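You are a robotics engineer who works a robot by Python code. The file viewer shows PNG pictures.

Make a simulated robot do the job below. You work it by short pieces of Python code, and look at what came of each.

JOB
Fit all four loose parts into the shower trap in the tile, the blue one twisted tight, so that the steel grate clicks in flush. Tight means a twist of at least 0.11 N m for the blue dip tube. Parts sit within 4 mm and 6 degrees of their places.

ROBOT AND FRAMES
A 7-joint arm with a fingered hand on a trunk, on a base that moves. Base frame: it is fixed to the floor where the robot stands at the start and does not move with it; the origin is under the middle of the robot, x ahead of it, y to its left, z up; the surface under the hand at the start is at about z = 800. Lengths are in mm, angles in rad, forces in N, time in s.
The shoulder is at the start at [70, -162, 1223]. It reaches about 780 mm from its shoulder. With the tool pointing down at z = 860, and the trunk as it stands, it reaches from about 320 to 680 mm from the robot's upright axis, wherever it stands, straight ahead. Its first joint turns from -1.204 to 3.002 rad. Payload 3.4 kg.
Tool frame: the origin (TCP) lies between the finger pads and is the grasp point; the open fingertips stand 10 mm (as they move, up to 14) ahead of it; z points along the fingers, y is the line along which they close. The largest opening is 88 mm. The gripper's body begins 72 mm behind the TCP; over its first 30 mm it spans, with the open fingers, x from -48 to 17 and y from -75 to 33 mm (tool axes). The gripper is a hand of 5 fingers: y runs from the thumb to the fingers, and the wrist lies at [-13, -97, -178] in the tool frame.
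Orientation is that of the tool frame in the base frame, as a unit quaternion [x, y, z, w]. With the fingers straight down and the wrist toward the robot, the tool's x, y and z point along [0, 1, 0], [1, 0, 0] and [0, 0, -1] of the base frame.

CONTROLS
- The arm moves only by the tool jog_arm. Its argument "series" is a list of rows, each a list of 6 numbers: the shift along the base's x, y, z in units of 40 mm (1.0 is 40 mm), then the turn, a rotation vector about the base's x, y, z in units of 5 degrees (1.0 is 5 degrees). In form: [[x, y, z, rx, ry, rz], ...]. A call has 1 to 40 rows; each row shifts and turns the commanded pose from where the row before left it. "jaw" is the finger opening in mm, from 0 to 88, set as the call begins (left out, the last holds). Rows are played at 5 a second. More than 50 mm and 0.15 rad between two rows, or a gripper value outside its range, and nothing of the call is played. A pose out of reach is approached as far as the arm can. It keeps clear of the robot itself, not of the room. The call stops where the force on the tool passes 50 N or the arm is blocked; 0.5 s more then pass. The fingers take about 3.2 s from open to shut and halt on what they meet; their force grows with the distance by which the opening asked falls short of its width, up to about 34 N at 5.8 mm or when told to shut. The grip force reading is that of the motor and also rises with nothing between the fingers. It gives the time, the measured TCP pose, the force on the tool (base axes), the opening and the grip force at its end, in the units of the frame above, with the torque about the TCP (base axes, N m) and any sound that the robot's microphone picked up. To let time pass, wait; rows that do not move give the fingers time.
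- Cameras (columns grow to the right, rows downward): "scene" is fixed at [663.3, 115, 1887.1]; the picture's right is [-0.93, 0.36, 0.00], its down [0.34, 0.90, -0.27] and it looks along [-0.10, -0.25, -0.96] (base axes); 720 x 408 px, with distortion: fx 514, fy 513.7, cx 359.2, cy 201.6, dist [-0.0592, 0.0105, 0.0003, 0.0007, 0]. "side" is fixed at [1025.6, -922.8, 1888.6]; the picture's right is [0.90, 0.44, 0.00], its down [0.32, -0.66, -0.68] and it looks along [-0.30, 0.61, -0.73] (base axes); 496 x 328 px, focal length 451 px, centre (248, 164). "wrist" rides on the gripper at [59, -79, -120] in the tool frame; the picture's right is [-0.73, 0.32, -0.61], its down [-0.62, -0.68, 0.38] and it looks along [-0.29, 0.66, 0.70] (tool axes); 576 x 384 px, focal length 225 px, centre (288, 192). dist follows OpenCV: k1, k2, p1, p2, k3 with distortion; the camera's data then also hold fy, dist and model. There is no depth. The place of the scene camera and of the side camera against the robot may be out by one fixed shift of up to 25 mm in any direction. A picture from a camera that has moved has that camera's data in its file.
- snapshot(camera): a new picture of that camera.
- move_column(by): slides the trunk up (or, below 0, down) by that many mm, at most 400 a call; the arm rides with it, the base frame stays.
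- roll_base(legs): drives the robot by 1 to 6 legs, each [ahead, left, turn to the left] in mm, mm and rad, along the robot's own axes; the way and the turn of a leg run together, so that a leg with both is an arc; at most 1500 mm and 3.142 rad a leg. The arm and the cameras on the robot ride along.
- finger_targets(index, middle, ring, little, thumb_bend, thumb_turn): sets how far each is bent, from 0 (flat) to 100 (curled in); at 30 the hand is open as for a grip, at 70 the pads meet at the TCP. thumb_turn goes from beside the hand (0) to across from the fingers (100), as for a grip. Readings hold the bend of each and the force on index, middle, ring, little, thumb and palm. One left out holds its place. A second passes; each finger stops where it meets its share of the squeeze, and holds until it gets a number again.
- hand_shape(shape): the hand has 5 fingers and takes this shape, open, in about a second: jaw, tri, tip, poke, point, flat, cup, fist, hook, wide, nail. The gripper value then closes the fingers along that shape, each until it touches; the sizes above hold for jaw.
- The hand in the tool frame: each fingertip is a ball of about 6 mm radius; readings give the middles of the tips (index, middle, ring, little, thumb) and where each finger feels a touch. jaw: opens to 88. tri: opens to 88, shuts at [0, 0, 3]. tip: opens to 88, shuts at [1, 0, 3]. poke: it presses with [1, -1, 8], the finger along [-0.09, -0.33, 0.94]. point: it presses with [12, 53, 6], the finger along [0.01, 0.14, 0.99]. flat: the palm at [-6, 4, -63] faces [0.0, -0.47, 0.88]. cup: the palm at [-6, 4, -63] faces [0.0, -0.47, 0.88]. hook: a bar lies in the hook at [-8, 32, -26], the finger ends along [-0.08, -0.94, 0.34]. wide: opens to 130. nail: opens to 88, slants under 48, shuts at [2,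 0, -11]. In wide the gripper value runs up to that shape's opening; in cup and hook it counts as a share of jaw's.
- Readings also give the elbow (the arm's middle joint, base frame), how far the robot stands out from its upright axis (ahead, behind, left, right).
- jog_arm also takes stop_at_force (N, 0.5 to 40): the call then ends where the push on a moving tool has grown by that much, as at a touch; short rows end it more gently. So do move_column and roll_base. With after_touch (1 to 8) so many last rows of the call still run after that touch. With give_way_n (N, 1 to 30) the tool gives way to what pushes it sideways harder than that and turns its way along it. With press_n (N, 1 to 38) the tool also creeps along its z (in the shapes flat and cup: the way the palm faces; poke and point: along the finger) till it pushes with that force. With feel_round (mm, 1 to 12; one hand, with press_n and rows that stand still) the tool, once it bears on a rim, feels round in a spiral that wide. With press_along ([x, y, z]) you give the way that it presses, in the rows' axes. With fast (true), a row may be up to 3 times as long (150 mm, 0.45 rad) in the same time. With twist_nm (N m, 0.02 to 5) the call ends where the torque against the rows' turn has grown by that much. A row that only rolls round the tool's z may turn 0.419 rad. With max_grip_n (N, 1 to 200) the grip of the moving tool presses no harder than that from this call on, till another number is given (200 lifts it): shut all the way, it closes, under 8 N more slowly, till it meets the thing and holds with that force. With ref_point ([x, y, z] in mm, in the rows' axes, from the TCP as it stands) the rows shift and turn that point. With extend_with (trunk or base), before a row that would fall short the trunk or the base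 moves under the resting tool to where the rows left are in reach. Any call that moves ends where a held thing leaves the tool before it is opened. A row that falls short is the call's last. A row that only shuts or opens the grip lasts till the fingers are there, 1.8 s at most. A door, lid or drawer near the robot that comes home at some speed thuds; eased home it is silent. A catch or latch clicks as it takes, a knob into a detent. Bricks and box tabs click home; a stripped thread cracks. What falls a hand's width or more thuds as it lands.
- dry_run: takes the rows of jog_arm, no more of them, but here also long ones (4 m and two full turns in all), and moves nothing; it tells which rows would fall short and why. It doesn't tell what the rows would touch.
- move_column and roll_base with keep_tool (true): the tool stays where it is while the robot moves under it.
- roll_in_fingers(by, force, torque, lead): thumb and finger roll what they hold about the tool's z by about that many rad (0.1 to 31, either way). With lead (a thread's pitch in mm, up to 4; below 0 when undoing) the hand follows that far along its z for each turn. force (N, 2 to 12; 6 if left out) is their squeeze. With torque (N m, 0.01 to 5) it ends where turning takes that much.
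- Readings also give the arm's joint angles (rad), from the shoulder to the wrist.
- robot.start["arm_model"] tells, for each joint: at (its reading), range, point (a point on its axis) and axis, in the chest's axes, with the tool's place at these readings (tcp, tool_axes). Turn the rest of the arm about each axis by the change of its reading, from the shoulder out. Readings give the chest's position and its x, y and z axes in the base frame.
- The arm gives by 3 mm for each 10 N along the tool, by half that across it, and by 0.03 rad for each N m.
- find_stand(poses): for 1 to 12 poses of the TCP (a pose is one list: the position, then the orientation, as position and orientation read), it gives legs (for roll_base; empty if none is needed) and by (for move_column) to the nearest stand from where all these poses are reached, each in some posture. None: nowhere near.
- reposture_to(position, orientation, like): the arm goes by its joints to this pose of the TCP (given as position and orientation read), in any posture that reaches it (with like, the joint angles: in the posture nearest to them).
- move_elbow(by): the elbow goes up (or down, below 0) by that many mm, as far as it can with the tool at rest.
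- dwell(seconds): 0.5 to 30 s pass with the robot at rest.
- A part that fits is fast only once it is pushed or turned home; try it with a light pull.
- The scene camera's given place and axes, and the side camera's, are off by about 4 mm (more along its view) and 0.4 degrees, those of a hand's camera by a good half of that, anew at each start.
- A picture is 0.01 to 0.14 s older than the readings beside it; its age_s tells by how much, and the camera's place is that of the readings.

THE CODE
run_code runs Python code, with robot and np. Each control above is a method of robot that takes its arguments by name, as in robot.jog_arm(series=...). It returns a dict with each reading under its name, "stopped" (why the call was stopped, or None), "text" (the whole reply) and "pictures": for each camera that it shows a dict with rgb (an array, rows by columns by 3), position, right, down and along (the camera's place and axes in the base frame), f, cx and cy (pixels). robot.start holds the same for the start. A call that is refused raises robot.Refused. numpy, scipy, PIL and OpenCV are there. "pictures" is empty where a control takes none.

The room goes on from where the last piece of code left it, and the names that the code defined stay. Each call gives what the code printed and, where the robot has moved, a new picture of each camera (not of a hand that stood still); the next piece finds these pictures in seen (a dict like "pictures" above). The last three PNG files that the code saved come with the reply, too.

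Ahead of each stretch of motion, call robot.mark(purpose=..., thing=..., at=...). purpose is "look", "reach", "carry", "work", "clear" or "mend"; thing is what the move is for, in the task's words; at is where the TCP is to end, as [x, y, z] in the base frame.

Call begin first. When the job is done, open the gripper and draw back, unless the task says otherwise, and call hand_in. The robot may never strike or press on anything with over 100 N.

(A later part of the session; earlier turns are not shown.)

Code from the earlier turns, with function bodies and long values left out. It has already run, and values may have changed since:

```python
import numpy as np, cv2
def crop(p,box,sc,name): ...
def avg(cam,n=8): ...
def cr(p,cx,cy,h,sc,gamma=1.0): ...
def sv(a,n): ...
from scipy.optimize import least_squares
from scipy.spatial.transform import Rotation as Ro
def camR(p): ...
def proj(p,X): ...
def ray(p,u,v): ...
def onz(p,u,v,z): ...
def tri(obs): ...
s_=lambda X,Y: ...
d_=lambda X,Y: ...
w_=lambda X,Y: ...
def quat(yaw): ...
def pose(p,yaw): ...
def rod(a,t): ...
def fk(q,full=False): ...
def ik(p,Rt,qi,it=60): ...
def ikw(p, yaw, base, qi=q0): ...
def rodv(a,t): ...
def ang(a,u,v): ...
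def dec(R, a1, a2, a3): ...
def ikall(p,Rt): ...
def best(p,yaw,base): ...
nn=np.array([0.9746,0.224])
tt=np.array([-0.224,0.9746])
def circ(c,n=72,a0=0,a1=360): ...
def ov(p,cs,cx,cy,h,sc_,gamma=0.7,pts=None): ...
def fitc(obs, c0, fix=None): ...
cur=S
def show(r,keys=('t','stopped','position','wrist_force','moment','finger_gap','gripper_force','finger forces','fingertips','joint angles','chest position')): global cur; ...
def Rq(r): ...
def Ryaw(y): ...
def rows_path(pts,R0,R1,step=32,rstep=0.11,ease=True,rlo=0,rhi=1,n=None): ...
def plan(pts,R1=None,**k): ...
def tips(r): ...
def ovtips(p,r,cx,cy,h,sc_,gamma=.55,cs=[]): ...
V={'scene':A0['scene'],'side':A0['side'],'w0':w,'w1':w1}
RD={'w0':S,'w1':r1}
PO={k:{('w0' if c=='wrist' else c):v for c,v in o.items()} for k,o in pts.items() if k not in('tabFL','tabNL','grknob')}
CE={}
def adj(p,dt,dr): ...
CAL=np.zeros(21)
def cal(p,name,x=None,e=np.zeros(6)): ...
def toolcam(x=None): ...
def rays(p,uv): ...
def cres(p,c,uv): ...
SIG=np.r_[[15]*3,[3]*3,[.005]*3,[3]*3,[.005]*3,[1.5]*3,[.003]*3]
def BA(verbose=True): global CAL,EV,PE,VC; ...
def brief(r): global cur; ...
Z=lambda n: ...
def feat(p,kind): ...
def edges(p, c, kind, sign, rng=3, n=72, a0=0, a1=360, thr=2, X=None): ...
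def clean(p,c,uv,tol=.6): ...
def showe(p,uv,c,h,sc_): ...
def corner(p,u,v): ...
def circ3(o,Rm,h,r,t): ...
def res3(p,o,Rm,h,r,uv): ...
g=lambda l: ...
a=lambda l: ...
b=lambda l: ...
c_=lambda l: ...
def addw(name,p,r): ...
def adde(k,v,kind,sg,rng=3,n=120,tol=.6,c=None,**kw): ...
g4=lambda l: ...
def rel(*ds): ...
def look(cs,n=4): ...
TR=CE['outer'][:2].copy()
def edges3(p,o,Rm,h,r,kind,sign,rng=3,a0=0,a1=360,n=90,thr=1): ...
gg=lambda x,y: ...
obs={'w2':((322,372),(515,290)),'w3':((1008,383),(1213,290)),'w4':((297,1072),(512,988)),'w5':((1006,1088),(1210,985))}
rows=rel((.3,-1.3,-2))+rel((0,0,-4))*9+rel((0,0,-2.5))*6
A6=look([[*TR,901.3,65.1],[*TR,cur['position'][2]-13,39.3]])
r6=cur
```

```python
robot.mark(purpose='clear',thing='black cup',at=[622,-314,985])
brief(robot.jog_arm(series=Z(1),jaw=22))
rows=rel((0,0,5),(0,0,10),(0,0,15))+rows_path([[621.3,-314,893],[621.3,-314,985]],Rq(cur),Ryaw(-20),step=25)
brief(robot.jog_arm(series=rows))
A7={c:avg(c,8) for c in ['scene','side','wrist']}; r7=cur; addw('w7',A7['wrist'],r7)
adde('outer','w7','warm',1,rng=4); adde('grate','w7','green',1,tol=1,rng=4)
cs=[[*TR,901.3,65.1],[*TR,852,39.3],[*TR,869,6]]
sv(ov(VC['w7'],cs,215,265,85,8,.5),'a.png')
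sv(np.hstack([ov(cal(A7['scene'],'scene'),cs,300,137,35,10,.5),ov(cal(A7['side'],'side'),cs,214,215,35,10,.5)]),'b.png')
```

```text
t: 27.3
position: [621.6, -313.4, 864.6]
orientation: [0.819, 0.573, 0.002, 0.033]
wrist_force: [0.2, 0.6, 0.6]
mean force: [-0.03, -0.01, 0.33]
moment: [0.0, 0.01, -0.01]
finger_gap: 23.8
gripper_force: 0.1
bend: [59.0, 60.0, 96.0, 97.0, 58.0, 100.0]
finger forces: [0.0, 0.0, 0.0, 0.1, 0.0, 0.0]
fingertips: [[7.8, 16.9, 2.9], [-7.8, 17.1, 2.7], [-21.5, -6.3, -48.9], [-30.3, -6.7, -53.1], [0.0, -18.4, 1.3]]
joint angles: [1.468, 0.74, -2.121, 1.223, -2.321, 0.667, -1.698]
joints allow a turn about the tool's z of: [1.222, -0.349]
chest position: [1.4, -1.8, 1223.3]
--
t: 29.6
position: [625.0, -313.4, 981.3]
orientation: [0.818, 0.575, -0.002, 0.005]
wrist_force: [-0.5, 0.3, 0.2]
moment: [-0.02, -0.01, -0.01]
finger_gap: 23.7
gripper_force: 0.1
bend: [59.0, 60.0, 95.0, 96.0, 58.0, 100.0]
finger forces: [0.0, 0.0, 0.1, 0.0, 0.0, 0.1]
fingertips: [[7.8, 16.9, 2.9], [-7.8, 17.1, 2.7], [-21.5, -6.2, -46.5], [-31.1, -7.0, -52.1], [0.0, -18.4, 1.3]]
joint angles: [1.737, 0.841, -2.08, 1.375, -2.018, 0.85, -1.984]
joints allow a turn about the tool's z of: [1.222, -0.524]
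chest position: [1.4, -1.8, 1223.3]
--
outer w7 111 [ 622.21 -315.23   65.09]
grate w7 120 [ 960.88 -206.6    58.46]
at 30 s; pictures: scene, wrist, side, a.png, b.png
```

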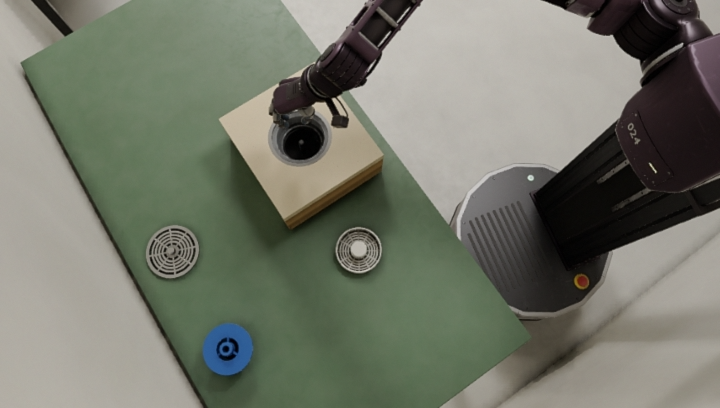

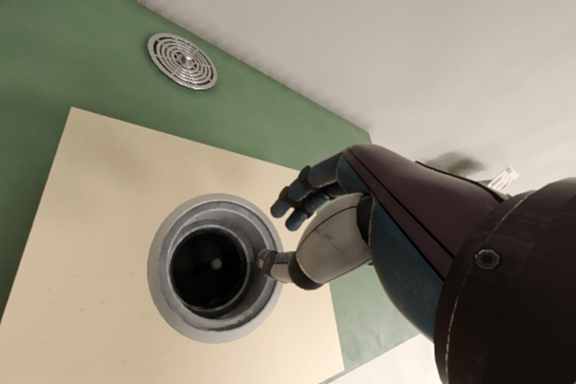

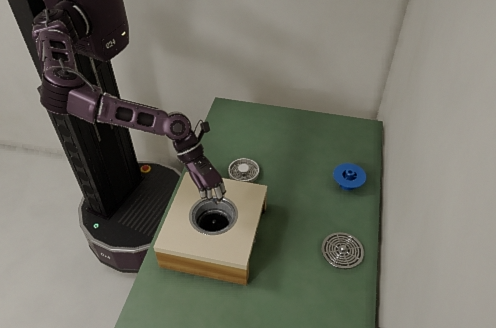

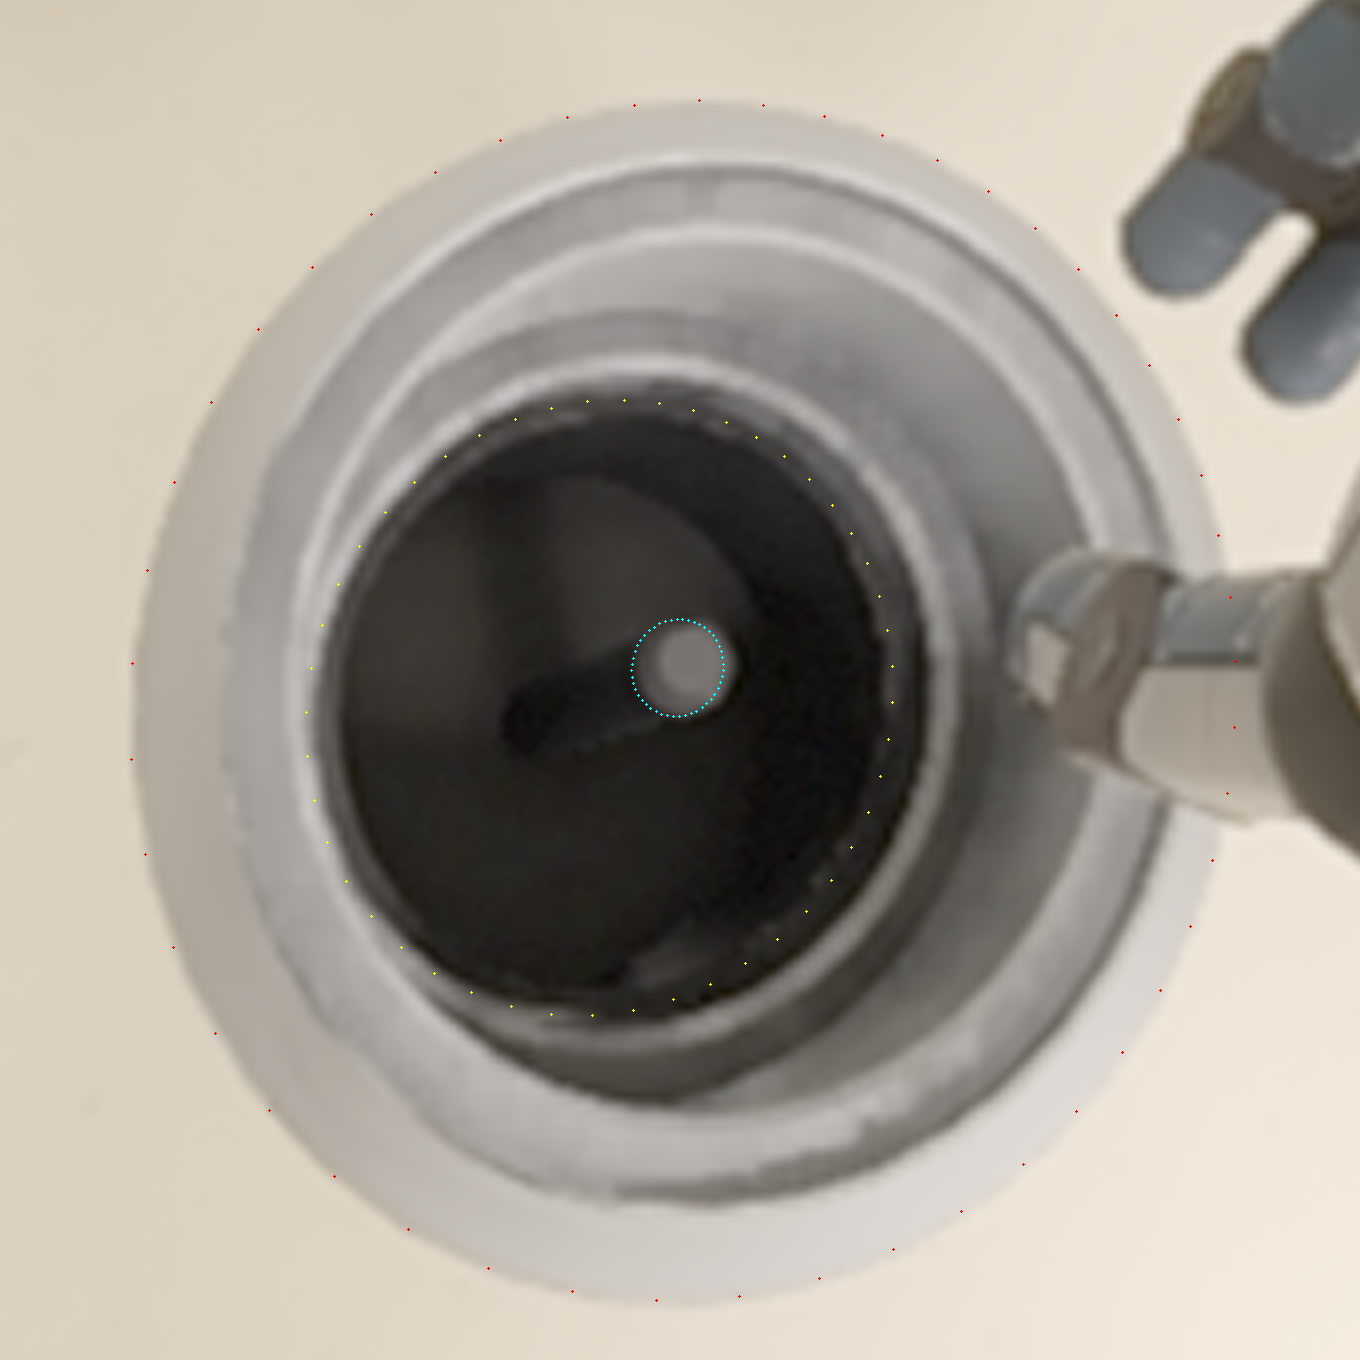

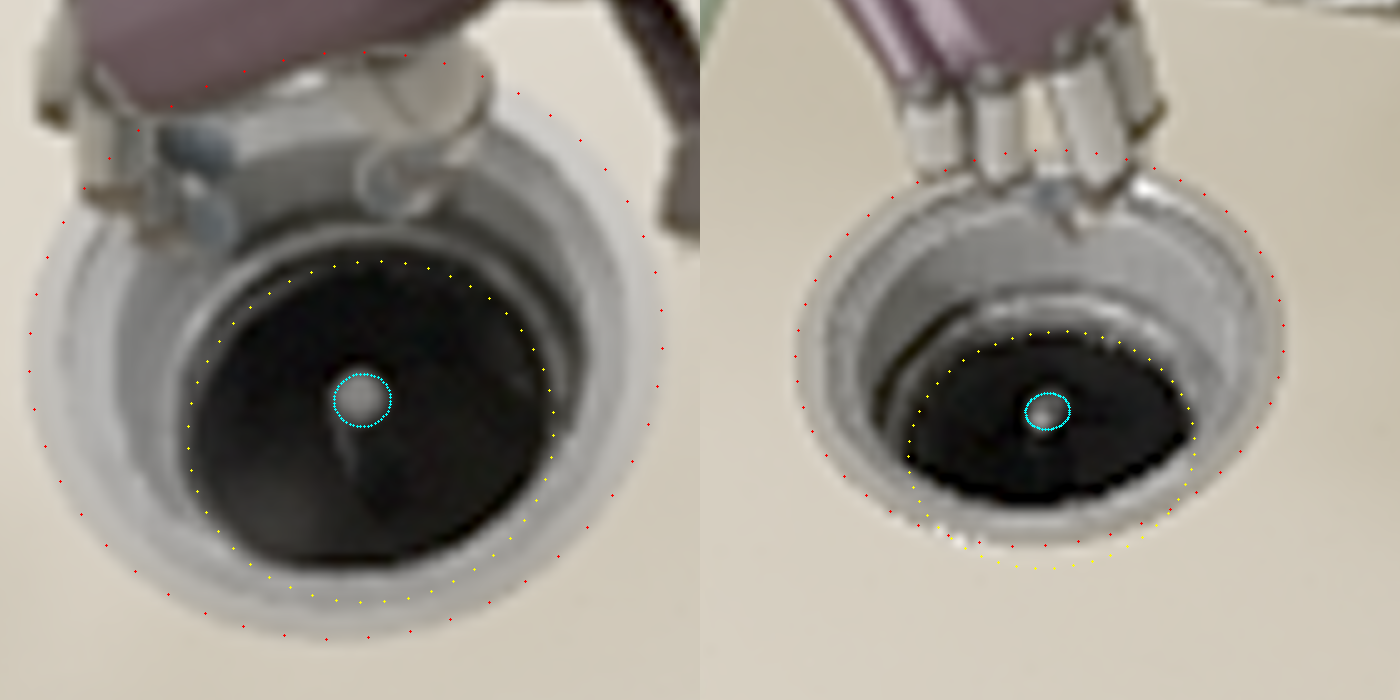

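```python
PO['tileFL']['w7']=corner(A7['wrist'],71,106)
BA(False); TR=CE['outer'][:2].copy(); print(CE['outer'],PE['bluehub'],CE['grate'],CE['strK'],CAL/SIG)
def eq(p,yaw,base):
    Rb=rod([0,0,1],np.radians(base[2])); q=Rb.T@(np.array(p,float)-[base[0],base[1],0]); q[2]+=1223-base[3]; return q,yaw-base[2]
def dry(seq,base):
    p=np.array(cur['position']); y=-20; rows=[]
    for P,Y in seq:
        q,yy=eq(P,Y,base); rows.append([*((q-p)/40),0,0,(yy-y)/5]); p,y=q,yy
    return robot.dry_run(series=rows)['text'].split('fingertips')[0].strip()
seq1=[([900,31,930],18),([900,31,850],18),([880,10,960],20),([760,-170,985],60),([*TR,975],110),([*TR,870],110),([*TR,870],70),([*TR,870],45),([*TR,870],25),([*TR,950],40),([588,-66,940],100),([588,-66,815],100),([588,-66,940],100),([*TR,940],80),([*TR,880],80)]
seq2=[([900,31,930],18),([*TR,940],80),([780,-270,950],35),([961,-206,880],-5),([961,-206,808],-5),([930,-215,930],0),([*TR,940],60),([*TR,900],60)]
for base in [(160,-271,75,1140),(155,-246,70,1140),(150,-222,65,1130),(155,-246,70,1180)]:
    print(base); print('  1:',dry(seq1,base)); print('  2:',dry(seq2,base))
    print('   ',[round(float(best(P,Y,base)[0]),2) for P,Y in seq1+seq2], best([961,-206,808],-5,base)[3],best([900,31,850],18,base)[3])
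```

```text
[ 622.56 -315.14  900.76   65.19] [900.57  30.99 855.64] [ 961.45 -206.23  801.81   58.44] [588.24 -66.65 822.27  17.24] [-0.23  0.17 -0.62 -0.81 -1.14  0.64  0.21 -0.15  0.12  0.72  1.27 -0.85  0.78  0.61 -1.3   0.45 -0.54  1.17  2.03  0.75  1.87]
(160, -271, 75, 1140)
  1: would fall short: row 4, 5, 6, 7, 8, 9, 10, 11 (row 4: joint 7 at its end (1 is at the shoulder); short by 32.0 mm and 0.105 rad; another posture of the arm reaches the last pose; with extend_with the robot looks for a place from which the rows are in reach)
  2: would fall short: row 2, 3, 7, 8 (row 2: joint 7 at its end (1 is at the shoulder); short by 171.0 mm and 0.419 rad; another posture of the arm reaches the last pose; with extend_with the robot looks for a place from which the rows are in reach)
    [0.51, 0.68, 0.61, 0.41, 0.1, 0.23, 0.2, 0.21, 0.09, 0.12, 0.26, 0.3, 0.26, 0.14, 0.19, 0.51, 0.14, 0.43, 0.49, 0.68, 0.71, 0.19, 0.19] 554.0924313912908 545.5313705997779
(155, -246, 70, 1140)
  1: would fall short: row 4, 5, 6, 7, 8, 9, 10, 11 (row 4: joint 7 at its end (1 is at the shoulder); short by 43.0 mm and 0.14 rad; another posture of the arm reaches the last pose; with extend_with the robot looks for a place from which the rows are in reach)
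  2: would fall short: row 2, 3, 7, 8 (row 2: joint 7 at its end (1 is at the shoulder); short by 182.0 mm and 0.454 rad; another posture of the arm reaches the last pose; with extend_with the robot looks for a place from which the rows are in reach)
    [0.52, 0.68, 0.63, 0.41, 0.1, 0.24, 0.25, 0.25, 0.12, 0.15, 0.26, 0.32, 0.26, 0.16, 0.23, 0.52, 0.16, 0.44, 0.63, 0.64, 0.68, 0.21, 0.21] 556.8748992932634 544.4293039271407
(150, -222, 65, 1130)
  1: would fall short: row 4, 5, 6, 7, 8, 10, 11 (row 4: joint 7 at its end (1 is at the shoulder); short by 49.0 mm and 0.157 rad; another posture of the arm reaches the last pose; with extend_with the robot looks for a place from which the rows are in reach)
  2: would fall short: row 2, 3, 7, 8 (row 2: joint 7 at its end (1 is at the shoulder); short by 195.0 mm and 0.471 rad; another posture of the arm reaches the last pose; with extend_with the robot looks for a place from which the rows are in reach)
    [0.51, 0.67, 0.62, 0.42, 0.1, 0.25, 0.25, 0.27, 0.14, 0.19, 0.27, 0.33, 0.27, 0.18, 0.23, 0.51, 0.18, 0.46, 0.62, 0.62, 0.68, 0.23, 0.24] 558.4724959440475 543.1613823910486
(155, -246, 70, 1180)
  1: would fall short: row 4, 5, 6, 7, 8, 10, 11 (row 4: joint 7 at its end (1 is at the shoulder); short by 41.0 mm and 0.122 rad; another posture of the arm reaches the last pose; with extend_with the robot looks for a place from which the rows are in reach)
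  2: every row is in reach
    [0.61, 0.68, 0.64, 0.45, 0.17, 0.29, 0.28, 0.27, 0.19, 0.17, 0.28, 0.4, 0.28, 0.2, 0.26, 0.61, 0.2, 0.48, 0.74, 0.39, 0.64, 0.21, 0.23] 569.272746460677 554.080385300356
at 30 s; pictures: scene, wrist, side
```

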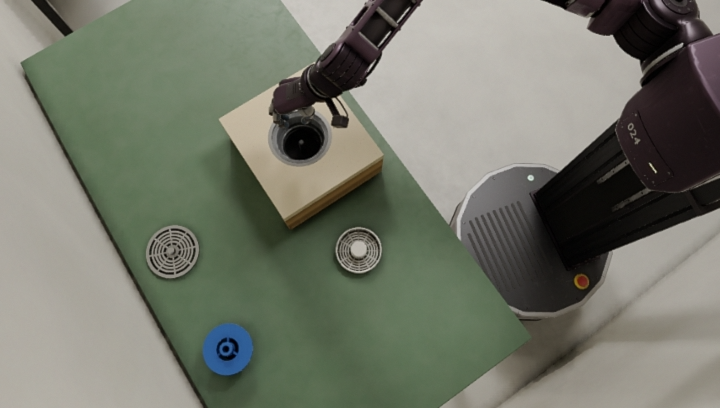

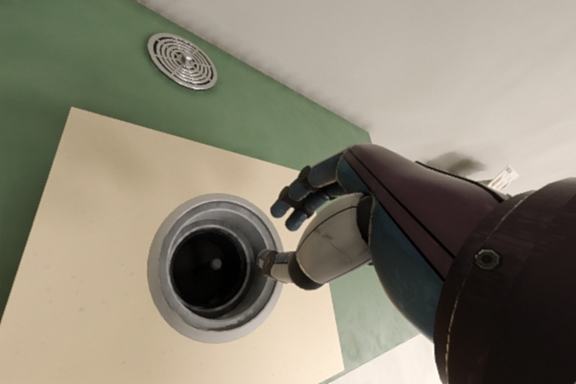

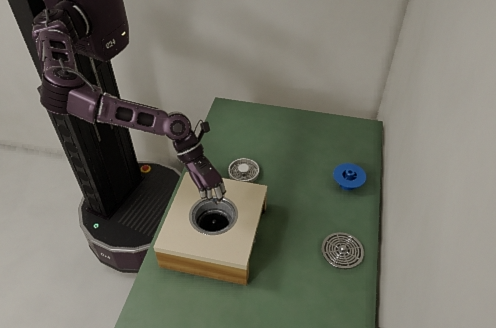

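```python
def bestb(p,yaw,base):
    Rb=rod([0,0,1],np.radians(base[2])); c=np.array([base[0],base[1],base[3]])
    r=ikall(Rb.T@(np.array(p)-c),rod([0,0,1],np.radians(yaw-base[2]))@np.array([[0,1,0],[1,0,0],[0,0,-1.]]))
    if r is None: return -1,None,None,None
    Q,m,E,d=r; m=np.where(((E[:,1]>-150)&(E[:,0]<230))|(Q[:,4]>0)|(Q[:,6]>0),-1,m); i=m.argmax(); return m[i],Q[i],Rb@E[i]+c,d
T2={'trap':[*TR,870],'trapH':[*TR,970],'blue':[900,31,850],'stra':[588,-66,815],'straH':[588,-66,935],'grate':[961,-206,808]}
for base in [(150,-222,65,1130),(150,-222,65,1223),(150,-222,65,1320),(155,-222,55,1100),(155,-222,55,1223),(155,-222,55,1320),(155,-222,20,1150),(155,-222,0,1150)]:
    print(base)
    for k,p in T2.items():
        o=[]
        for y in range(-120,121,15):
            m,q,E,d=bestb(p,y,base)
            if m>0.03:o.append('%d:%.2f'%(y,m))
        print('  ',k,' '.join(o))
```

```text
(150, -222, 65, 1130)
   trap -120:0.39 -105:0.36 -90:0.25 15:0.08
   trapH -120:0.42 -105:0.31 -90:0.21 -75:0.11
   blue -15:0.41 0:0.51 15:0.64 30:0.34
   stra 30:0.07 45:0.10 60:0.16 75:0.21
   straH 75:0.10
   grate -30:0.42 -15:0.59 0:0.47
(150, -222, 65, 1223)
   trap -120:0.13 -105:0.14 0:0.15 15:0.20
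   trapH -120:0.42 -105:0.35 -90:0.24 15:0.08
   blue 15:0.42
   stra 60:0.22 75:0.32 90:0.29
   straH 45:0.05 60:0.11 75:0.19
   grate 
(150, -222, 65, 1320)
   trap -75:0.15 -60:0.21 -45:0.16 15:0.21 30:0.07
   trapH -120:0.14 -105:0.15 0:0.15 15:0.19
   blue 
   stra -45:0.11 -30:0.16 -15:0.13 0:0.10 60:0.14 75:0.24 90:0.12
   straH 45:0.05 60:0.26 75:0.34 90:0.18
   grate 
(155, -222, 55, 1100)
   trap -120:0.28 -105:0.28 -90:0.23 -75:0.11 -60:0.04 30:0.08
   trapH -120:0.43 -105:0.33 -90:0.22 -75:0.12 -60:0.03
   blue -15:0.37 0:0.48 15:0.59 30:0.32
   stra 30:0.06 45:0.08 60:0.14 75:0.21
   straH 60:0.05 75:0.13
   grate -30:0.49 -15:0.61 0:0.60 15:0.07
(155, -222, 55, 1223)
   trap -105:0.03 -90:0.07 -45:0.08 -30:0.09 0:0.06 15:0.21 30:0.09
   trapH -120:0.23 -105:0.25 -90:0.25 -75:0.04 -60:0.06 30:0.10
   blue 
   stra -30:0.04 15:0.05 60:0.20 75:0.33 90:0.36
   straH 30:0.07 45:0.09 60:0.14 75:0.22
   grate 
(155, -222, 55, 1320)
   trap -75:0.06 -60:0.12 -45:0.14 15:0.14 30:0.18
   trapH -120:0.04 -105:0.04 -90:0.07 -45:0.08 -30:0.09 0:0.06 15:0.20 30:0.09
   blue 
   stra -60:0.05 -45:0.15 -30:0.12 -15:0.14 0:0.15 60:0.11 75:0.23 90:0.25
   straH 15:0.07 60:0.23 75:0.36 90:0.38
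   grate 
(155, -222, 20, 1150)
   trap -15:0.07 0:0.15 15:0.17 30:0.22 45:0.30
   trapH -15:0.05 0:0.07 15:0.09 30:0.15 45:0.23
   blue 
   stra -75:0.05 -60:0.09 -45:0.12 -30:0.13 -15:0.15 0:0.18 15:0.23 30:0.29 45:0.27 60:0.40 75:0.56 90:0.15
   straH -75:0.04 -60:0.10 -45:0.15 -30:0.19 -15:0.22 0:0.24 15:0.30 30:0.37 45:0.38 60:0.43 75:0.47
   grate 
(155, -222, 0, 1150)
   trap -90:0.06 -75:0.10 -60:0.12 -45:0.14 -30:0.17 -15:0.20 0:0.29 15:0.37 30:0.42 45:0.50
   trapH -90:0.04 -75:0.08 -60:0.12 -45:0.16 -30:0.20 -15:0.24 0:0.29 15:0.30 30:0.35 45:0.39
   blue 
   stra -15:0.08 0:0.18 15:0.28 30:0.39 45:0.42 60:0.57 75:0.37
   straH -15:0.12 0:0.21 15:0.31 30:0.41 45:0.51 60:0.58 75:0.19
   grate
at 30 s; pictures: none, as the robot has not moved
```

```python
def rng_(p,base,thr=.1):
    o=[y for y in range(-210,121,15) if bestb(p,y,base)[0]>thr]
    if not o: return '-'
    g=np.split(o,np.where(np.diff(o)>15)[0]+1); return ','.join('%d..%d'%(a[0],a[-1]) for a in g)
for N,s,h,z in [(95,-250,65,1130),(95,-250,65,1170)]+[(N,s,h,z) for N in (230,290) for s in (-200,-100) for h in (13,30) for z in (1150,1223)]:
    b=N*nn+s*tt; print(N,s,h,z,b.round(),{k:rng_(p,(b[0],b[1],h,z)) for k,p in T2.items()})
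def enh(p,lo,hi,sc_=2):
    a=np.clip((p['f64']-lo)/(hi-lo),0,1)*255; return cv2.resize(a.astype(np.uint8),None,fx=sc_,fy=sc_,interpolation=cv2.INTER_CUBIC)
sv(enh(A7['scene'],70,215),'a.png'); sv(enh(A7['side'],50,190,2.5),'b.png'); sv(enh(V['w2'],40,190,2.5),'c.png')
```

```text
95 -250 65 1130 [ 149. -222.] {'trap': '-180..-90', 'trapH': '-180..-75', 'blue': '-15..30', 'stra': '45..75', 'straH': '75..75', 'grate': '-30..0'}
95 -250 65 1170 [ 149. -222.] {'trap': '-180..-90,15..15', 'trapH': '-180..-75', 'blue': '0..30', 'stra': '45..75', 'straH': '75..75', 'grate': '-'}
230 -200 13 1150 [ 269. -143.] {'trap': '-', 'trapH': '-', 'blue': '-15..45', 'stra': '60..105', 'straH': '-60..-15,90..90', 'grate': '-45..15'}
230 -200 13 1223 [ 269. -143.] {'trap': '30..45', 'trapH': '-', 'blue': '0..30', 'stra': '75..105', 'straH': '-15..0,75..105', 'grate': '-30..15'}
230 -200 30 1150 [ 269. -143.] {'trap': '-', 'trapH': '-', 'blue': '-45..45', 'stra': '90..105', 'straH': '-', 'grate': '-75..30'}
230 -200 30 1223 [ 269. -143.] {'trap': '-', 'trapH': '-', 'blue': '-45..45', 'stra': '75..105', 'straH': '-', 'grate': '-60..15'}
230 -100 13 1150 [247. -46.] {'trap': '15..15', 'trapH': '-', 'blue': '-45..30', 'stra': '75..90', 'straH': '-', 'grate': '-45..0'}
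230 -100 13 1223 [247. -46.] {'trap': '0..15', 'trapH': '-', 'blue': '-30..30', 'stra': '60..90', 'straH': '-', 'grate': '-15..0'}
230 -100 30 1150 [247. -46.] {'trap': '-195..-120', 'trapH': '-210..-120', 'blue': '-45..45', 'stra': '-', 'straH': '-', 'grate': '-75..15'}
230 -100 30 1223 [247. -46.] {'trap': '-15..0', 'trapH': '-210..-120', 'blue': '-60..45', 'stra': '60..90', 'straH': '-', 'grate': '-60..0'}
290 -200 13 1150 [ 327. -130.] {'trap': '-', 'trapH': '-', 'blue': '-45..45', 'stra': '105..120', 'straH': '-', 'grate': '-75..30'}
290 -200 13 1223 [ 327. -130.] {'trap': '-', 'trapH': '-', 'blue': '-30..45', 'stra': '90..120', 'straH': '-', 'grate': '-75..30'}
290 -200 30 1150 [ 327. -130.] {'trap': '-', 'trapH': '-195..-180', 'blue': '-45..60', 'stra': '-', 'straH': '-', 'grate': '-60..30'}
290 -200 30 1223 [ 327. -130.] {'trap': '-', 'trapH': '-195..-195', 'blue': '-45..60', 'stra': '90..120', 'straH': '-', 'grate': '-90..30'}
290 -100 13 1150 [305. -32.] {'trap': '-', 'trapH': '-150..-150', 'blue': '-45..45', 'stra': '-', 'straH': '-', 'grate': '-75..15'}
290 -100 13 1223 [305. -32.] {'trap': '0..0', 'trapH': '-', 'blue': '-60..45', 'stra': '75..90', 'straH': '-', 'grate': '-60..15'}
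290 -100 30 1150 [305. -32.] {'trap': '-210..-135', 'trapH': '-210..-150', 'blue': '-45..45', 'stra': '-', 'straH': '-', 'grate': '-90..15'}
290 -100 30 1223 [305. -32.] {'trap': '-210..-210', 'trapH': '-210..-135', 'blue': '-60..45', 'stra': '-', 'straH': '-', 'grate': '-90..15'}
at 30 s; pictures: a.png, b.png, c.png
```

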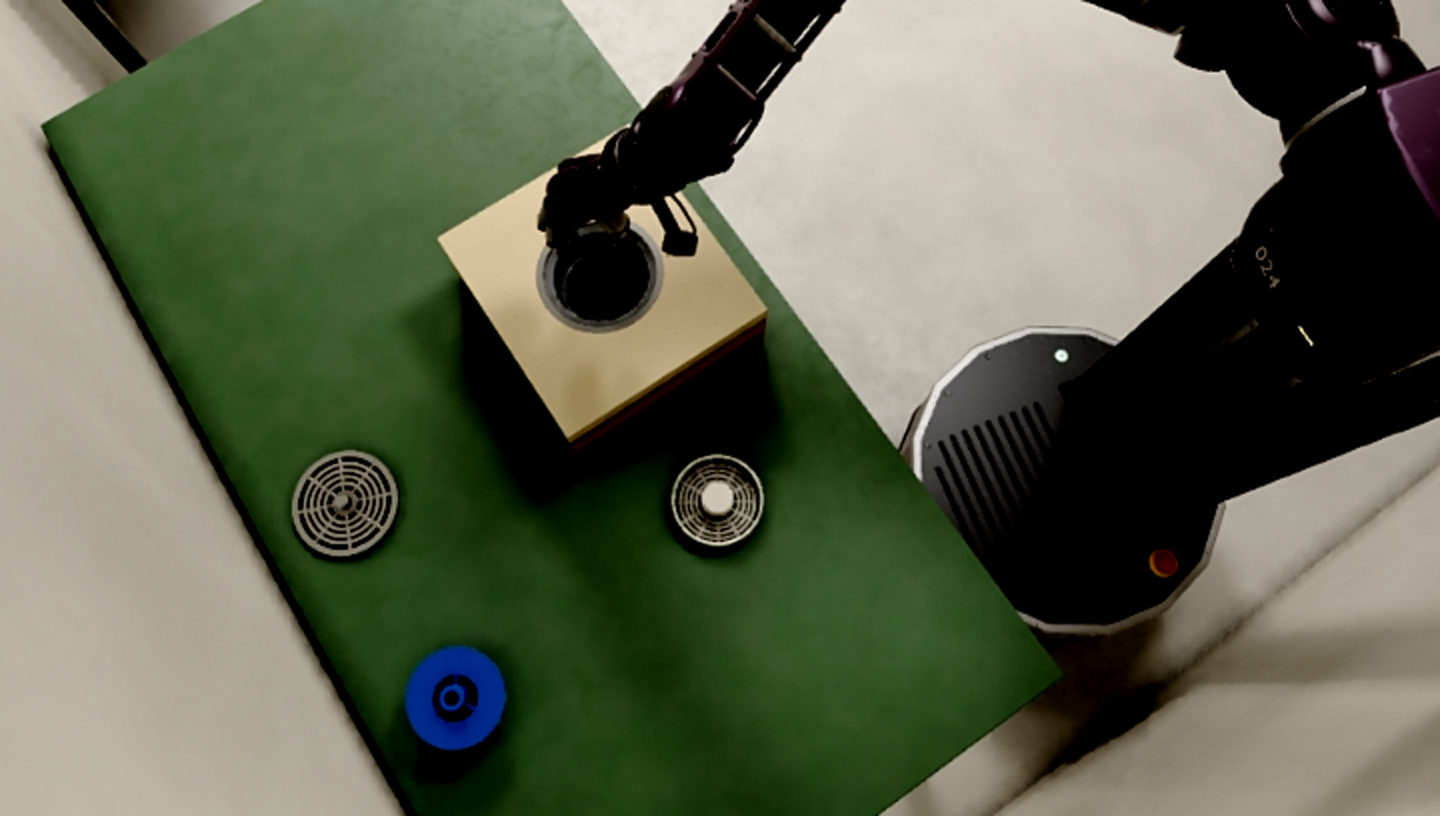

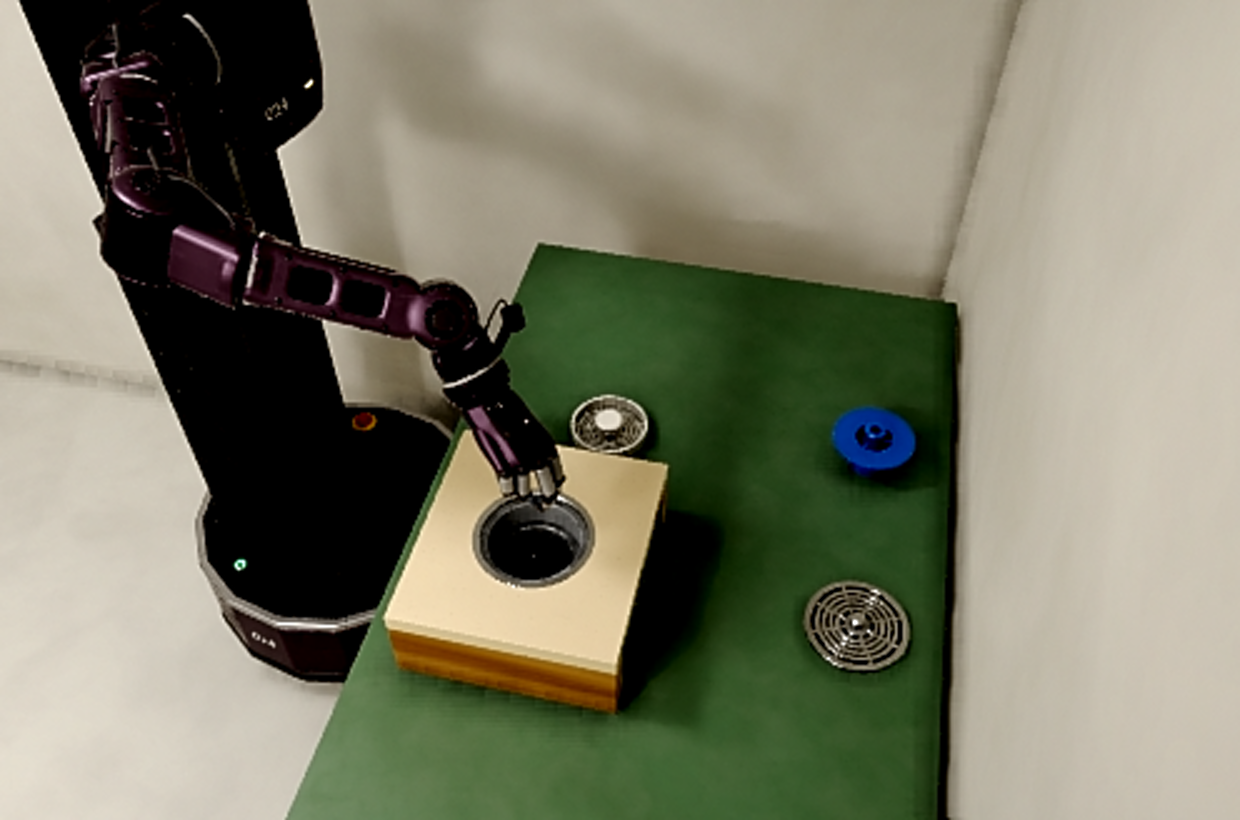

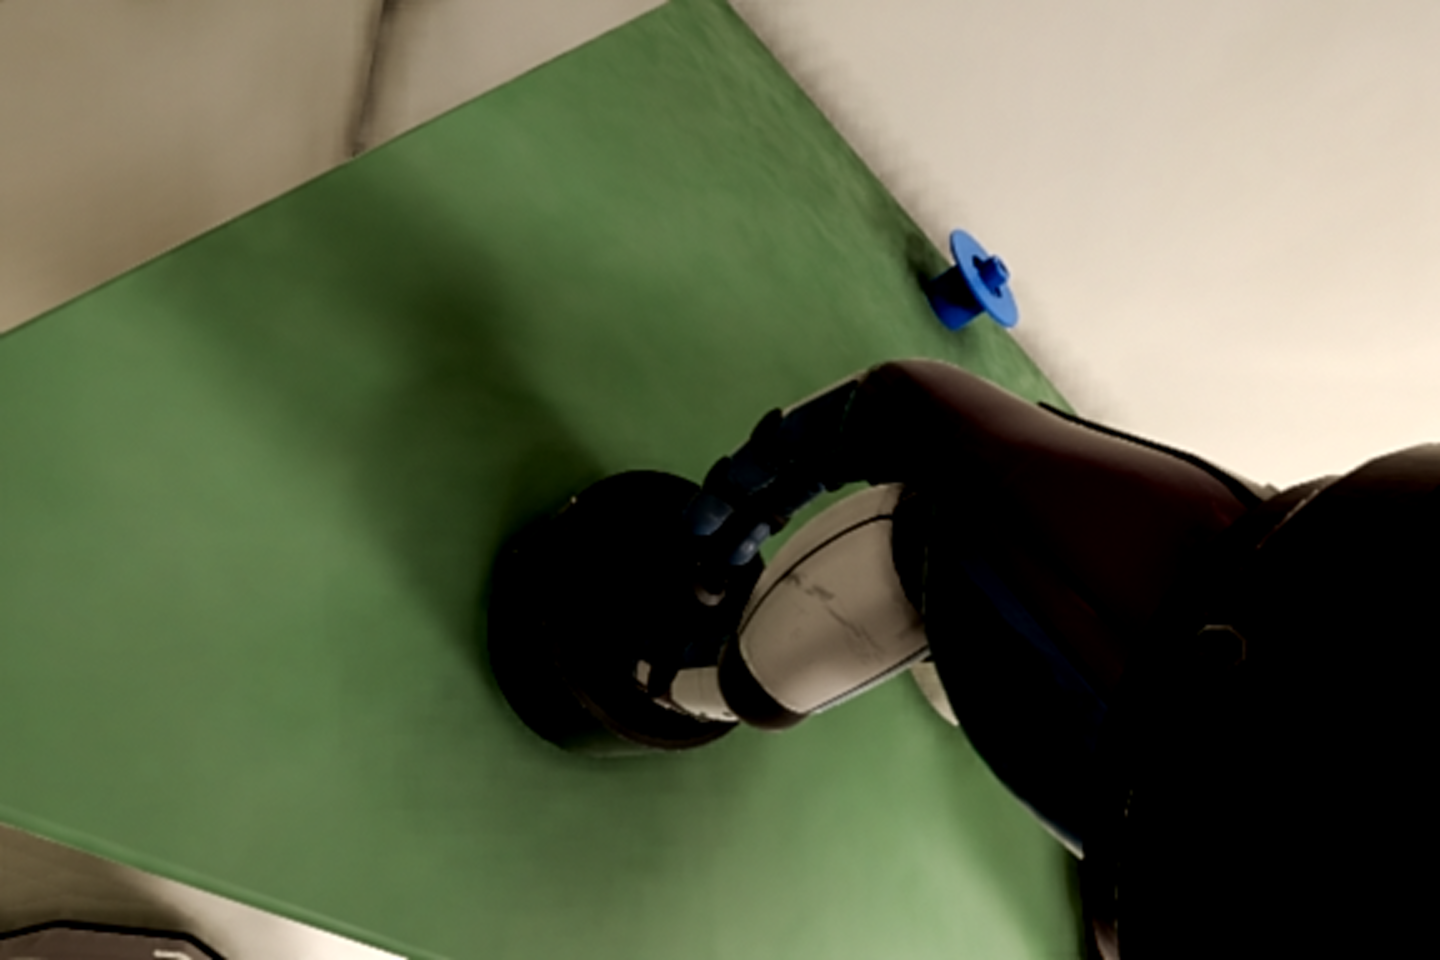

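```python
for s in (-150,-100,-50,0,50):
  for h in (40,50,60):
    for z in (1090,1150):
        b=98*nn+s*tt; B=(b[0],b[1],h,z); d=min([bestb(T2['blue'],y,B)[3] or 999 for y in (0,10,20)])
        print(s,h,z,b.round(),int(d),' '.join('%s:%s'%(k,rng_(p,B)) for k,p in T2.items()))
```

```text
-150 40 1090 [ 129. -124.] 564 trap:-180..-30,15..15 trapH:-150..-45 blue:0..15 stra:45..75 straH:60..60 grate:-
-150 40 1150 [ 129. -124.] 999 trap:-135..-90,-30..-30,0..15 trapH:-165..-45 blue:- stra:30..75 straH:60..60 grate:-
-150 50 1090 [ 129. -124.] 543 trap:-195..-45 trapH:-150..-45 blue:-15..15 stra:60..60 straH:- grate:-
-150 50 1150 [ 129. -124.] 554 trap:-195..-45,0..0 trapH:-180..-45 blue:-15..15 stra:45..60 straH:- grate:-
-150 60 1090 [ 129. -124.] 529 trap:-180..-75 trapH:-150..-60 blue:-30..30 stra:60..60 straH:-105..-60 grate:-
-150 60 1150 [ 129. -124.] 539 trap:-195..-90,0..0 trapH:-180..-75 blue:-30..15 stra:30..60 straH:-60..-60 grate:-
-100 40 1090 [118. -76.] 558 trap:-165..-45,0..0 trapH:-150..-45 blue:-15..15 stra:45..60 straH:60..60 grate:-
-100 40 1150 [118. -76.] 568 trap:-165..-45,-15..0 trapH:-165..-45 blue:15..15 stra:30..60 straH:60..60 grate:-
-100 50 1090 [118. -76.] 540 trap:-180..-60 trapH:-150..-60 blue:-30..15 stra:45..45 straH:-75..-75 grate:-
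-100 50 1150 [118. -76.] 551 trap:-195..-60,-15..0 trapH:-165..-60 blue:-15..15 stra:30..45 straH:- grate:-
-100 60 1090 [118. -76.] 528 trap:-180..-75 trapH:-150..-60 blue:-45..15 stra:45..45 straH:-165..-60 grate:-
-100 60 1150 [118. -76.] 538 trap:-180..-90,-15..0 trapH:-165..-75 blue:-30..15 stra:30..45 straH:-150..-60 grate:-
-50 40 1090 [107. -27.] 558 trap:-165..-45,0..0 trapH:-150..-45 blue:-15..15 stra:30..45 straH:45..45 grate:-
-50 40 1150 [107. -27.] 568 trap:-165..-45,-15..0 trapH:-150..-45 blue:0..0 stra:15..45 straH:45..45 grate:-
-50 50 1090 [107. -27.] 541 trap:-165..-60 trapH:-150..-60 blue:-30..15 stra:30..45 straH:-150..-60 grate:-
-50 50 1150 [107. -27.] 551 trap:-165..-60,-15..-15 trapH:-150..-60 blue:-30..15 stra:15..45 straH:-105..-60,45..45 grate:-
-50 60 1090 [107. -27.] 531 trap:-165..-75 trapH:-150..-75 blue:-45..15 stra:-165..-75,30..30 straH:-180..-75 grate:-
-50 60 1150 [107. -27.] 541 trap:-165..-75,-15..-15 trapH:-150..-75 blue:-30..15 stra:-30..-30,15..30 straH:-165..-75 grate:-
0 40 1090 [96. 22.] 560 trap:-150..-60 trapH:-135..-60 blue:-15..0 stra:15..30 straH:-120..-60 grate:-
0 40 1150 [96. 22.] 999 trap:-165..-60,-30..-15 trapH:-150..-60 blue:- stra:15..45 straH:-75..-75,30..30 grate:-
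0 50 1090 [96. 22.] 546 trap:-150..-75 trapH:-135..-75 blue:-30..15 stra:-120..-75,15..30 straH:-165..-60 grate:-
0 50 1150 [96. 22.] 556 trap:-165..-60,-30..-15 trapH:-150..-60 blue:-30..0 stra:0..30 straH:-180..-75,30..30 grate:-
0 60 1090 [96. 22.] 538 trap:-150..-75 trapH:-135..-75 blue:-45..15 stra:-180..-45,15..15 straH:-165..-60 grate:-
0 60 1150 [96. 22.] 548 trap:-150..-90,-30..-15 trapH:-150..-75 blue:-30..0 stra:-180..-180,-135..-90,-60..-45,0..15 straH:-180..-60 grate:-
50 40 1090 [84. 71.] 567 trap:-150..-60,-15..-15 trapH:-135..-60 blue:-15..0 stra:-90..-75,0..30 straH:-150..-45 grate:-
50 40 1150 [84. 71.] 999 trap:-150..-15 trapH:-135..-60 blue:- stra:-15..30 straH:-120..-75,15..30 grate:-
50 50 1090 [84. 71.] 555 trap:-150..-75 trapH:-135..-75 blue:-30..0 stra:-180..-90,-45..-30,0..15 straH:-165..-45 grate:-
50 50 1150 [84. 71.] 565 trap:-150..-75,-45..-30 trapH:-150..-75 blue:-15..0 stra:-105..-90,-45..-30,0..15 straH:-180..-45 grate:-
50 60 1090 [84. 71.] 550 trap:-150..-90 trapH:-135..-90 blue:-30..0 stra:-195..-60,0..15 straH:-165..-45 grate:-
50 60 1150 [84. 71.] 560 trap:-150..-90,-45..-30 trapH:-135..-90 blue:-30..0 stra:-180..-60,-15..15 straH:-180..-60 grate:-
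at 30 s; pictures: none, as the robot has not moved
```

```python
def sq(yt,ys): return [([900,31,930],-10),([900,31,850],-10),([880,10,960],-15),([760,-170,985],-50),([*TR,975],yt),([*TR,870],yt),([*TR,870],-110),([*TR,870],-150),([*TR,950],-120),([588,-66,935],ys),([588,-66,815],ys),([588,-66,935],ys),([*TR,940],-95),([*TR,880],-95)]
for base,yt,ys in [((107,-27,60,1090),-80,-100),((100,5,57,1090),-75,-95),((100,5,57,1120),-75,-95),((125,-110,50,1140),-55,-90)]:
    s_q=sq(yt,ys); print(base,dry(s_q,base))
    for P,Y in s_q:
        m,q,E,d=bestb(P,Y,base); print('    ',np.round(P),Y,round(m,2),q,E.round(),round(d))
base=(152,-222,63,1100)
s_q=[([800,-200,950],-30),([961,-206,880],-10),([961,-206,808],-10),([930,-215,930],-20),([780,-270,945],-55),([*TR,940],-100),([*TR,900],-100)]
print(dry(s_q,base))
for P,Y in s_q:
    m,q,E,d=bestb(P,Y,base); print('    ',np.round(P),Y,round(m,2),q,E.round(),round(d))
```

```text
(107, -27, 60, 1090) would fall short: row 4, 5, 6, 7, 8, 9, 10, 11, 12, 13, 14 (row 4: joint 3, 6 at its end (1 is at the shoulder); short by 189.0 mm and 0.524 rad; another posture of the arm reaches the last pose; with extend_with the robot looks for a place from which the rows are in reach)
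     [900  31 930] -10 0.3 [ 2.    1.31 -2.14  0.99 -1.93  1.11 -2.14] [ 583. -108. 1119.] 529
     [900  31 850] -10 0.47 [ 1.65  1.3  -1.98  0.96 -1.95  0.94 -2.03] [ 586. -100. 1088.] 533
     [880  10 960] -15 0.22 [ 2.32  0.6   2.34  1.15 -0.01  0.45 -2.67] [ 542.   23. 1241.] 510
     [ 760 -170  985] -50 0.4 [ 2.56  0.46  1.89  1.71 -0.05  0.32 -2.34] [ 496.    3. 1307.] 418
     [ 623. -315.  975.] -80 0.23 [ 2.74  0.53  1.5   1.97 -0.25  0.24 -2.01] [ 485.  -54. 1323.] 364
     [ 623. -315.  870.] -80 0.37 [ 2.59  0.78  1.67  1.99 -1.93  0.07 -0.18] [ 539.  -75. 1259.] 361
     [ 623. -315.  870.] -110 0.56 [ 2.41  0.81  1.76  1.78 -0.13  0.45 -1.48] [ 556.  -53. 1231.] 405
     [ 623. -315.  870.] -150 0.35 [ 2.46  0.97  1.75  1.42 -0.01  1.06 -1.02] [ 564.  -96. 1206.] 471
     [ 623. -315.  950.] -120 0.49 [ 2.48  0.69  1.59  1.7  -0.    0.76 -1.56] [ 536.  -38. 1265.] 421
     [588 -66 935] -100 0.36 [ 2.37  0.07  2.16  2.15 -0.05  0.67 -1.22] [ 432.  124. 1300.] 323
     [588 -66 815] -100 0.18 [ 2.09  0.27  2.39  2.1  -0.08  0.41 -0.99] [ 499.  132. 1217.] 337
     [588 -66 935] -100 0.36 [ 2.37  0.07  2.16  2.15 -0.05  0.67 -1.22] [ 432.  124. 1300.] 323
     [ 623. -315.  940.] -95 0.42 [ 2.55  0.63  1.58  1.9  -0.04  0.35 -1.89] [ 523.  -37. 1283.] 380
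     [ 623. -315.  880.] -95 0.5 [ 2.47  0.76  1.7   1.9  -0.2   0.23 -1.65] [ 547.  -52. 1248.] 380
(100, 5, 57, 1090) would fall short: row 4, 5, 6, 7, 8, 9, 10, 11, 12, 13, 14 (row 4: joint 6 at its end (1 is at the shoulder); short by 180.0 mm and 0.506 rad; another posture of the arm reaches the last pose; with extend_with the robot looks for a place from which the rows are in reach)
     [900  31 930] -10 0.34 [ 2.03  1.27 -2.23  0.94 -1.85  1.05 -2.2 ] [ 573.  -91. 1125.] 534
     [900  31 850] -10 0.5 [ 1.61  1.28 -1.94  0.91 -1.92  0.91 -2.11] [ 576.  -85. 1085.] 538
     [880  10 960] -15 0.18 [ 2.22  1.37 -2.24  1.1  -1.99  1.24 -2.1 ] [ 564. -122. 1127.] 516
     [ 760 -170  985] -50 0.37 [ 2.6   0.51  1.92  1.65 -0.17  0.34 -2.28] [ 494.   -0. 1306.] 430
     [ 623. -315.  975.] -75 0.16 [ 2.8   0.56  1.51  1.91 -0.3   0.21 -2.09] [ 473.  -60. 1324.] 377
     [ 623. -315.  870.] -75 0.27 [ 2.69  0.82  1.65  1.93 -2.16  0.11 -0.12] [ 522.  -87. 1262.] 375
     [ 623. -315.  870.] -110 0.56 [ 2.41  0.83  1.77  1.69 -0.14  0.48 -1.5 ] [ 550.  -51. 1226.] 422
     [ 623. -315.  870.] -150 0.31 [ 2.43  1.    1.79  1.3  -0.04  1.11 -1.04] [ 556.  -93. 1195.] 489
     [ 623. -315.  950.] -120 0.44 [ 2.52  0.72  1.62  1.6  -0.09  0.79 -1.52] [ 528.  -43. 1264.] 439
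     [588 -66 935] -95 0.34 [ 2.38  0.08  2.15  2.18 -0.11  0.57 -1.3 ] [ 433.  135. 1302.] 318
     [588 -66 815] -95 0.19 [ 2.09  0.27  2.38  2.12 -0.21  0.31 -0.98] [ 502.  141. 1217.] 332
     [588 -66 935] -95 0.34 [ 2.38  0.08  2.15  2.18 -0.11  0.57 -1.3 ] [ 433.  135. 1302.] 318
     [ 623. -315.  940.] -95 0.37 [ 2.6   0.67  1.6   1.81 -0.18  0.38 -1.8 ] [ 514.  -42. 1283.] 398
     [ 623. -315.  880.] -95 0.5 [ 2.47  0.79  1.72  1.81 -0.19  0.26 -1.7 ] [ 541.  -49. 1243.] 398
(100, 5, 57, 1120) would fall short: row 4, 5, 6, 7, 8, 9, 10, 11, 12, 13, 14 (row 4: joint 6 at its end (1 is at the shoulder); short by 171.0 mm and 0.471 rad; another posture of the arm reaches the last pose; with extend_with the robot looks for a place from which the rows are in reach)
     [900  31 930] -10 0.42 [ 1.89  1.28 -2.14  0.94 -1.88  1.   -2.16] [ 574.  -90. 1141.] 534
     [900  31 850] -10 0.59 [ 1.52  1.25 -1.95  0.86 -1.88  0.83 -2.09] [ 577.  -76. 1104.] 542
     [880  10 960] -15 0.23 [ 2.06  1.39 -2.14  1.12 -2.02  1.19 -2.06] [ 565. -123. 1145.] 514
     [ 760 -170  985] -50 0.45 [ 2.51  0.54  1.94  1.67 -0.05  0.26 -2.35] [ 508.    8. 1318.] 426
     [ 623. -315.  975.] -75 0.21 [ 2.76  0.63  1.54  1.93 -0.36  0.13 -1.99] [ 490.  -63. 1337.] 373
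     [ 623. -315.  870.] -75 0.19 [ 2.77  0.9   1.67  1.9  -2.16  0.23 -0.15] [ 524. -113. 1277.] 379
     [ 623. -315.  870.] -110 0.63 [ 2.33  0.89  1.85  1.67 -0.15  0.44 -1.45] [ 559.  -56. 1234.] 426
     [ 623. -315.  870.] -150 0.34 [ 2.37  1.06  1.87  1.28 -0.04  1.07 -1.  ] [ 560.  -99. 1206.] 492
     [ 623. -315.  950.] -120 0.49 [ 2.48  0.77  1.67  1.61 -0.09  0.73 -1.48] [ 538.  -47. 1278.] 437
     [588 -66 935] -95 0.33 [ 2.31  0.13  2.2   2.18 -0.11  0.49 -1.24] [ 452.  138. 1313.] 317
     [588 -66 815] -95 0.15 [ 1.97  0.28  2.41  2.07 -0.06  0.26 -1.08] [ 509.  151. 1214.] 342
     [588 -66 935] -95 0.33 [ 2.31  0.13  2.2   2.18 -0.11  0.49 -1.24] [ 452.  138. 1313.] 317
     [ 623. -315.  940.] -95 0.43 [ 2.54  0.73  1.65  1.82 -0.18  0.32 -1.75] [ 528.  -45. 1294.] 397
     [ 623. -315.  880.] -95 0.58 [ 2.39  0.85  1.79  1.8  -0.21  0.21 -1.63] [ 552.  -52. 1251.] 402
(125, -110, 50, 1140) would fall short: row 4, 5, 6, 7, 8, 9, 10, 11, 12, 13, 14 (row 4: joint 3, 6 at its end (1 is at the shoulder); short by 104.0 mm and 0.297 rad; another posture of the arm reaches the last pose; with extend_with the robot looks for a place from which the rows are in reach)
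     [900  31 930] -10 0.41 [ 1.73  0.83 -2.15  0.8  -1.77  1.   -1.95] [ 599. -122. 1161.] 548
     [900  31 850] -10 0.53 [ 1.49  0.77 -2.03  0.66 -1.83  0.88 -1.93] [ 595. -105. 1108.] 558
     [880  10 960] -15 0.28 [ 1.91  0.91 -2.28  1.03 -1.81  1.1  -1.77] [ 598. -155. 1192.] 524
     [ 760 -170  985] -50 0.3 [ 2.31  0.18  2.27  1.8  -0.16  0.3  -1.93] [ 500.  -30. 1330.] 401
     [ 623. -315.  975.] -55 0.17 [ 2.79  0.42  1.99  2.34 -2.32  0.33 -0.16] [ 472. -177. 1392.] 278
     [ 623. -315.  870.] -55 0.2 [ 2.77  0.84  2.15  2.28 -2.47  0.72 -0.05] [ 534. -255. 1309.] 292
     [ 623. -315.  870.] -110 0.35 [ 2.08  0.46  2.21  1.95 -0.02  0.39 -1.25] [ 568.  -77. 1255.] 369
     [ 623. -315.  870.] -150 0.3 [ 2.2   0.7   2.27  1.65 -0.05  0.92 -0.73] [ 579. -152. 1256.] 429
     [ 623. -315.  950.] -120 0.5 [ 2.29  0.39  2.06  1.93 -0.05  0.68 -1.22] [ 538.  -84. 1313.] 374
     [588 -66 935] -90 -0.03 [ 2.27 -0.21  2.6   2.07 -0.01  0.69 -1.02] [ 415.   63. 1318.] 343
     [588 -66 815] -90 -0.13 [ 1.94 -0.11  2.7   1.94 -0.06  0.49 -0.81] [ 467.   81. 1226.] 372
     [588 -66 935] -90 -0.03 [ 2.27 -0.21  2.6   2.07 -0.01  0.69 -1.02] [ 415.   63. 1318.] 343
     [ 623. -315.  940.] -95 0.4 [ 2.27  0.32  2.05  2.11 -0.07  0.28 -1.53] [ 531.  -65. 1313.] 332
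     [ 623. -315.  880.] -95 0.38 [ 2.11  0.42  2.19  2.07 -0.15  0.17 -1.35] [ 560.  -69. 1266.] 342
would fall short: row 1, 2, 5 (row 1: joint 3, 6 at its end (1 is at the shoulder); short by 161.0 mm and 0.489 rad; another posture of the arm reaches the last pose; with extend_with the robot looks for a place from which the rows are in reach)
     [ 800 -200  950] -30 0.38 [ 2.45  0.34  2.18  1.85 -0.34  0.15 -2.04] [ 524. -117. 1308.] 391
     [ 961 -206  880] -10 0.49 [ 1.76  1.43 -2.03  0.88 -1.88  0.93 -2.22] [ 627. -308. 1101.] 540
     [ 961 -206  808] -10 0.68 [ 1.33  1.35 -1.83  0.76 -1.8   0.74 -2.18] [ 630. -287. 1071.] 550
     [ 930 -215  930] -20 0.26 [ 2.29  0.72  2.3   1.15 -0.06  0.38 -2.59] [ 602. -177. 1229.] 510
     [ 780 -270  945] -55 0.5 [ 2.38  0.36  2.06  1.85 -0.2   0.3  -1.86] [ 535. -112. 1295.] 390
     [ 623. -315.  940.] -100 0.27 [ 2.4   0.22  1.98  2.24 -0.09  0.49 -1.34] [ 503.  -89. 1310.] 302
     [ 623. -315.  900.] -100 0.27 [ 2.32  0.31  2.07  2.24 -0.14  0.39 -1.21] [ 529.  -91. 1286.] 302
at 30 s; pictures: scene, wrist, side
```

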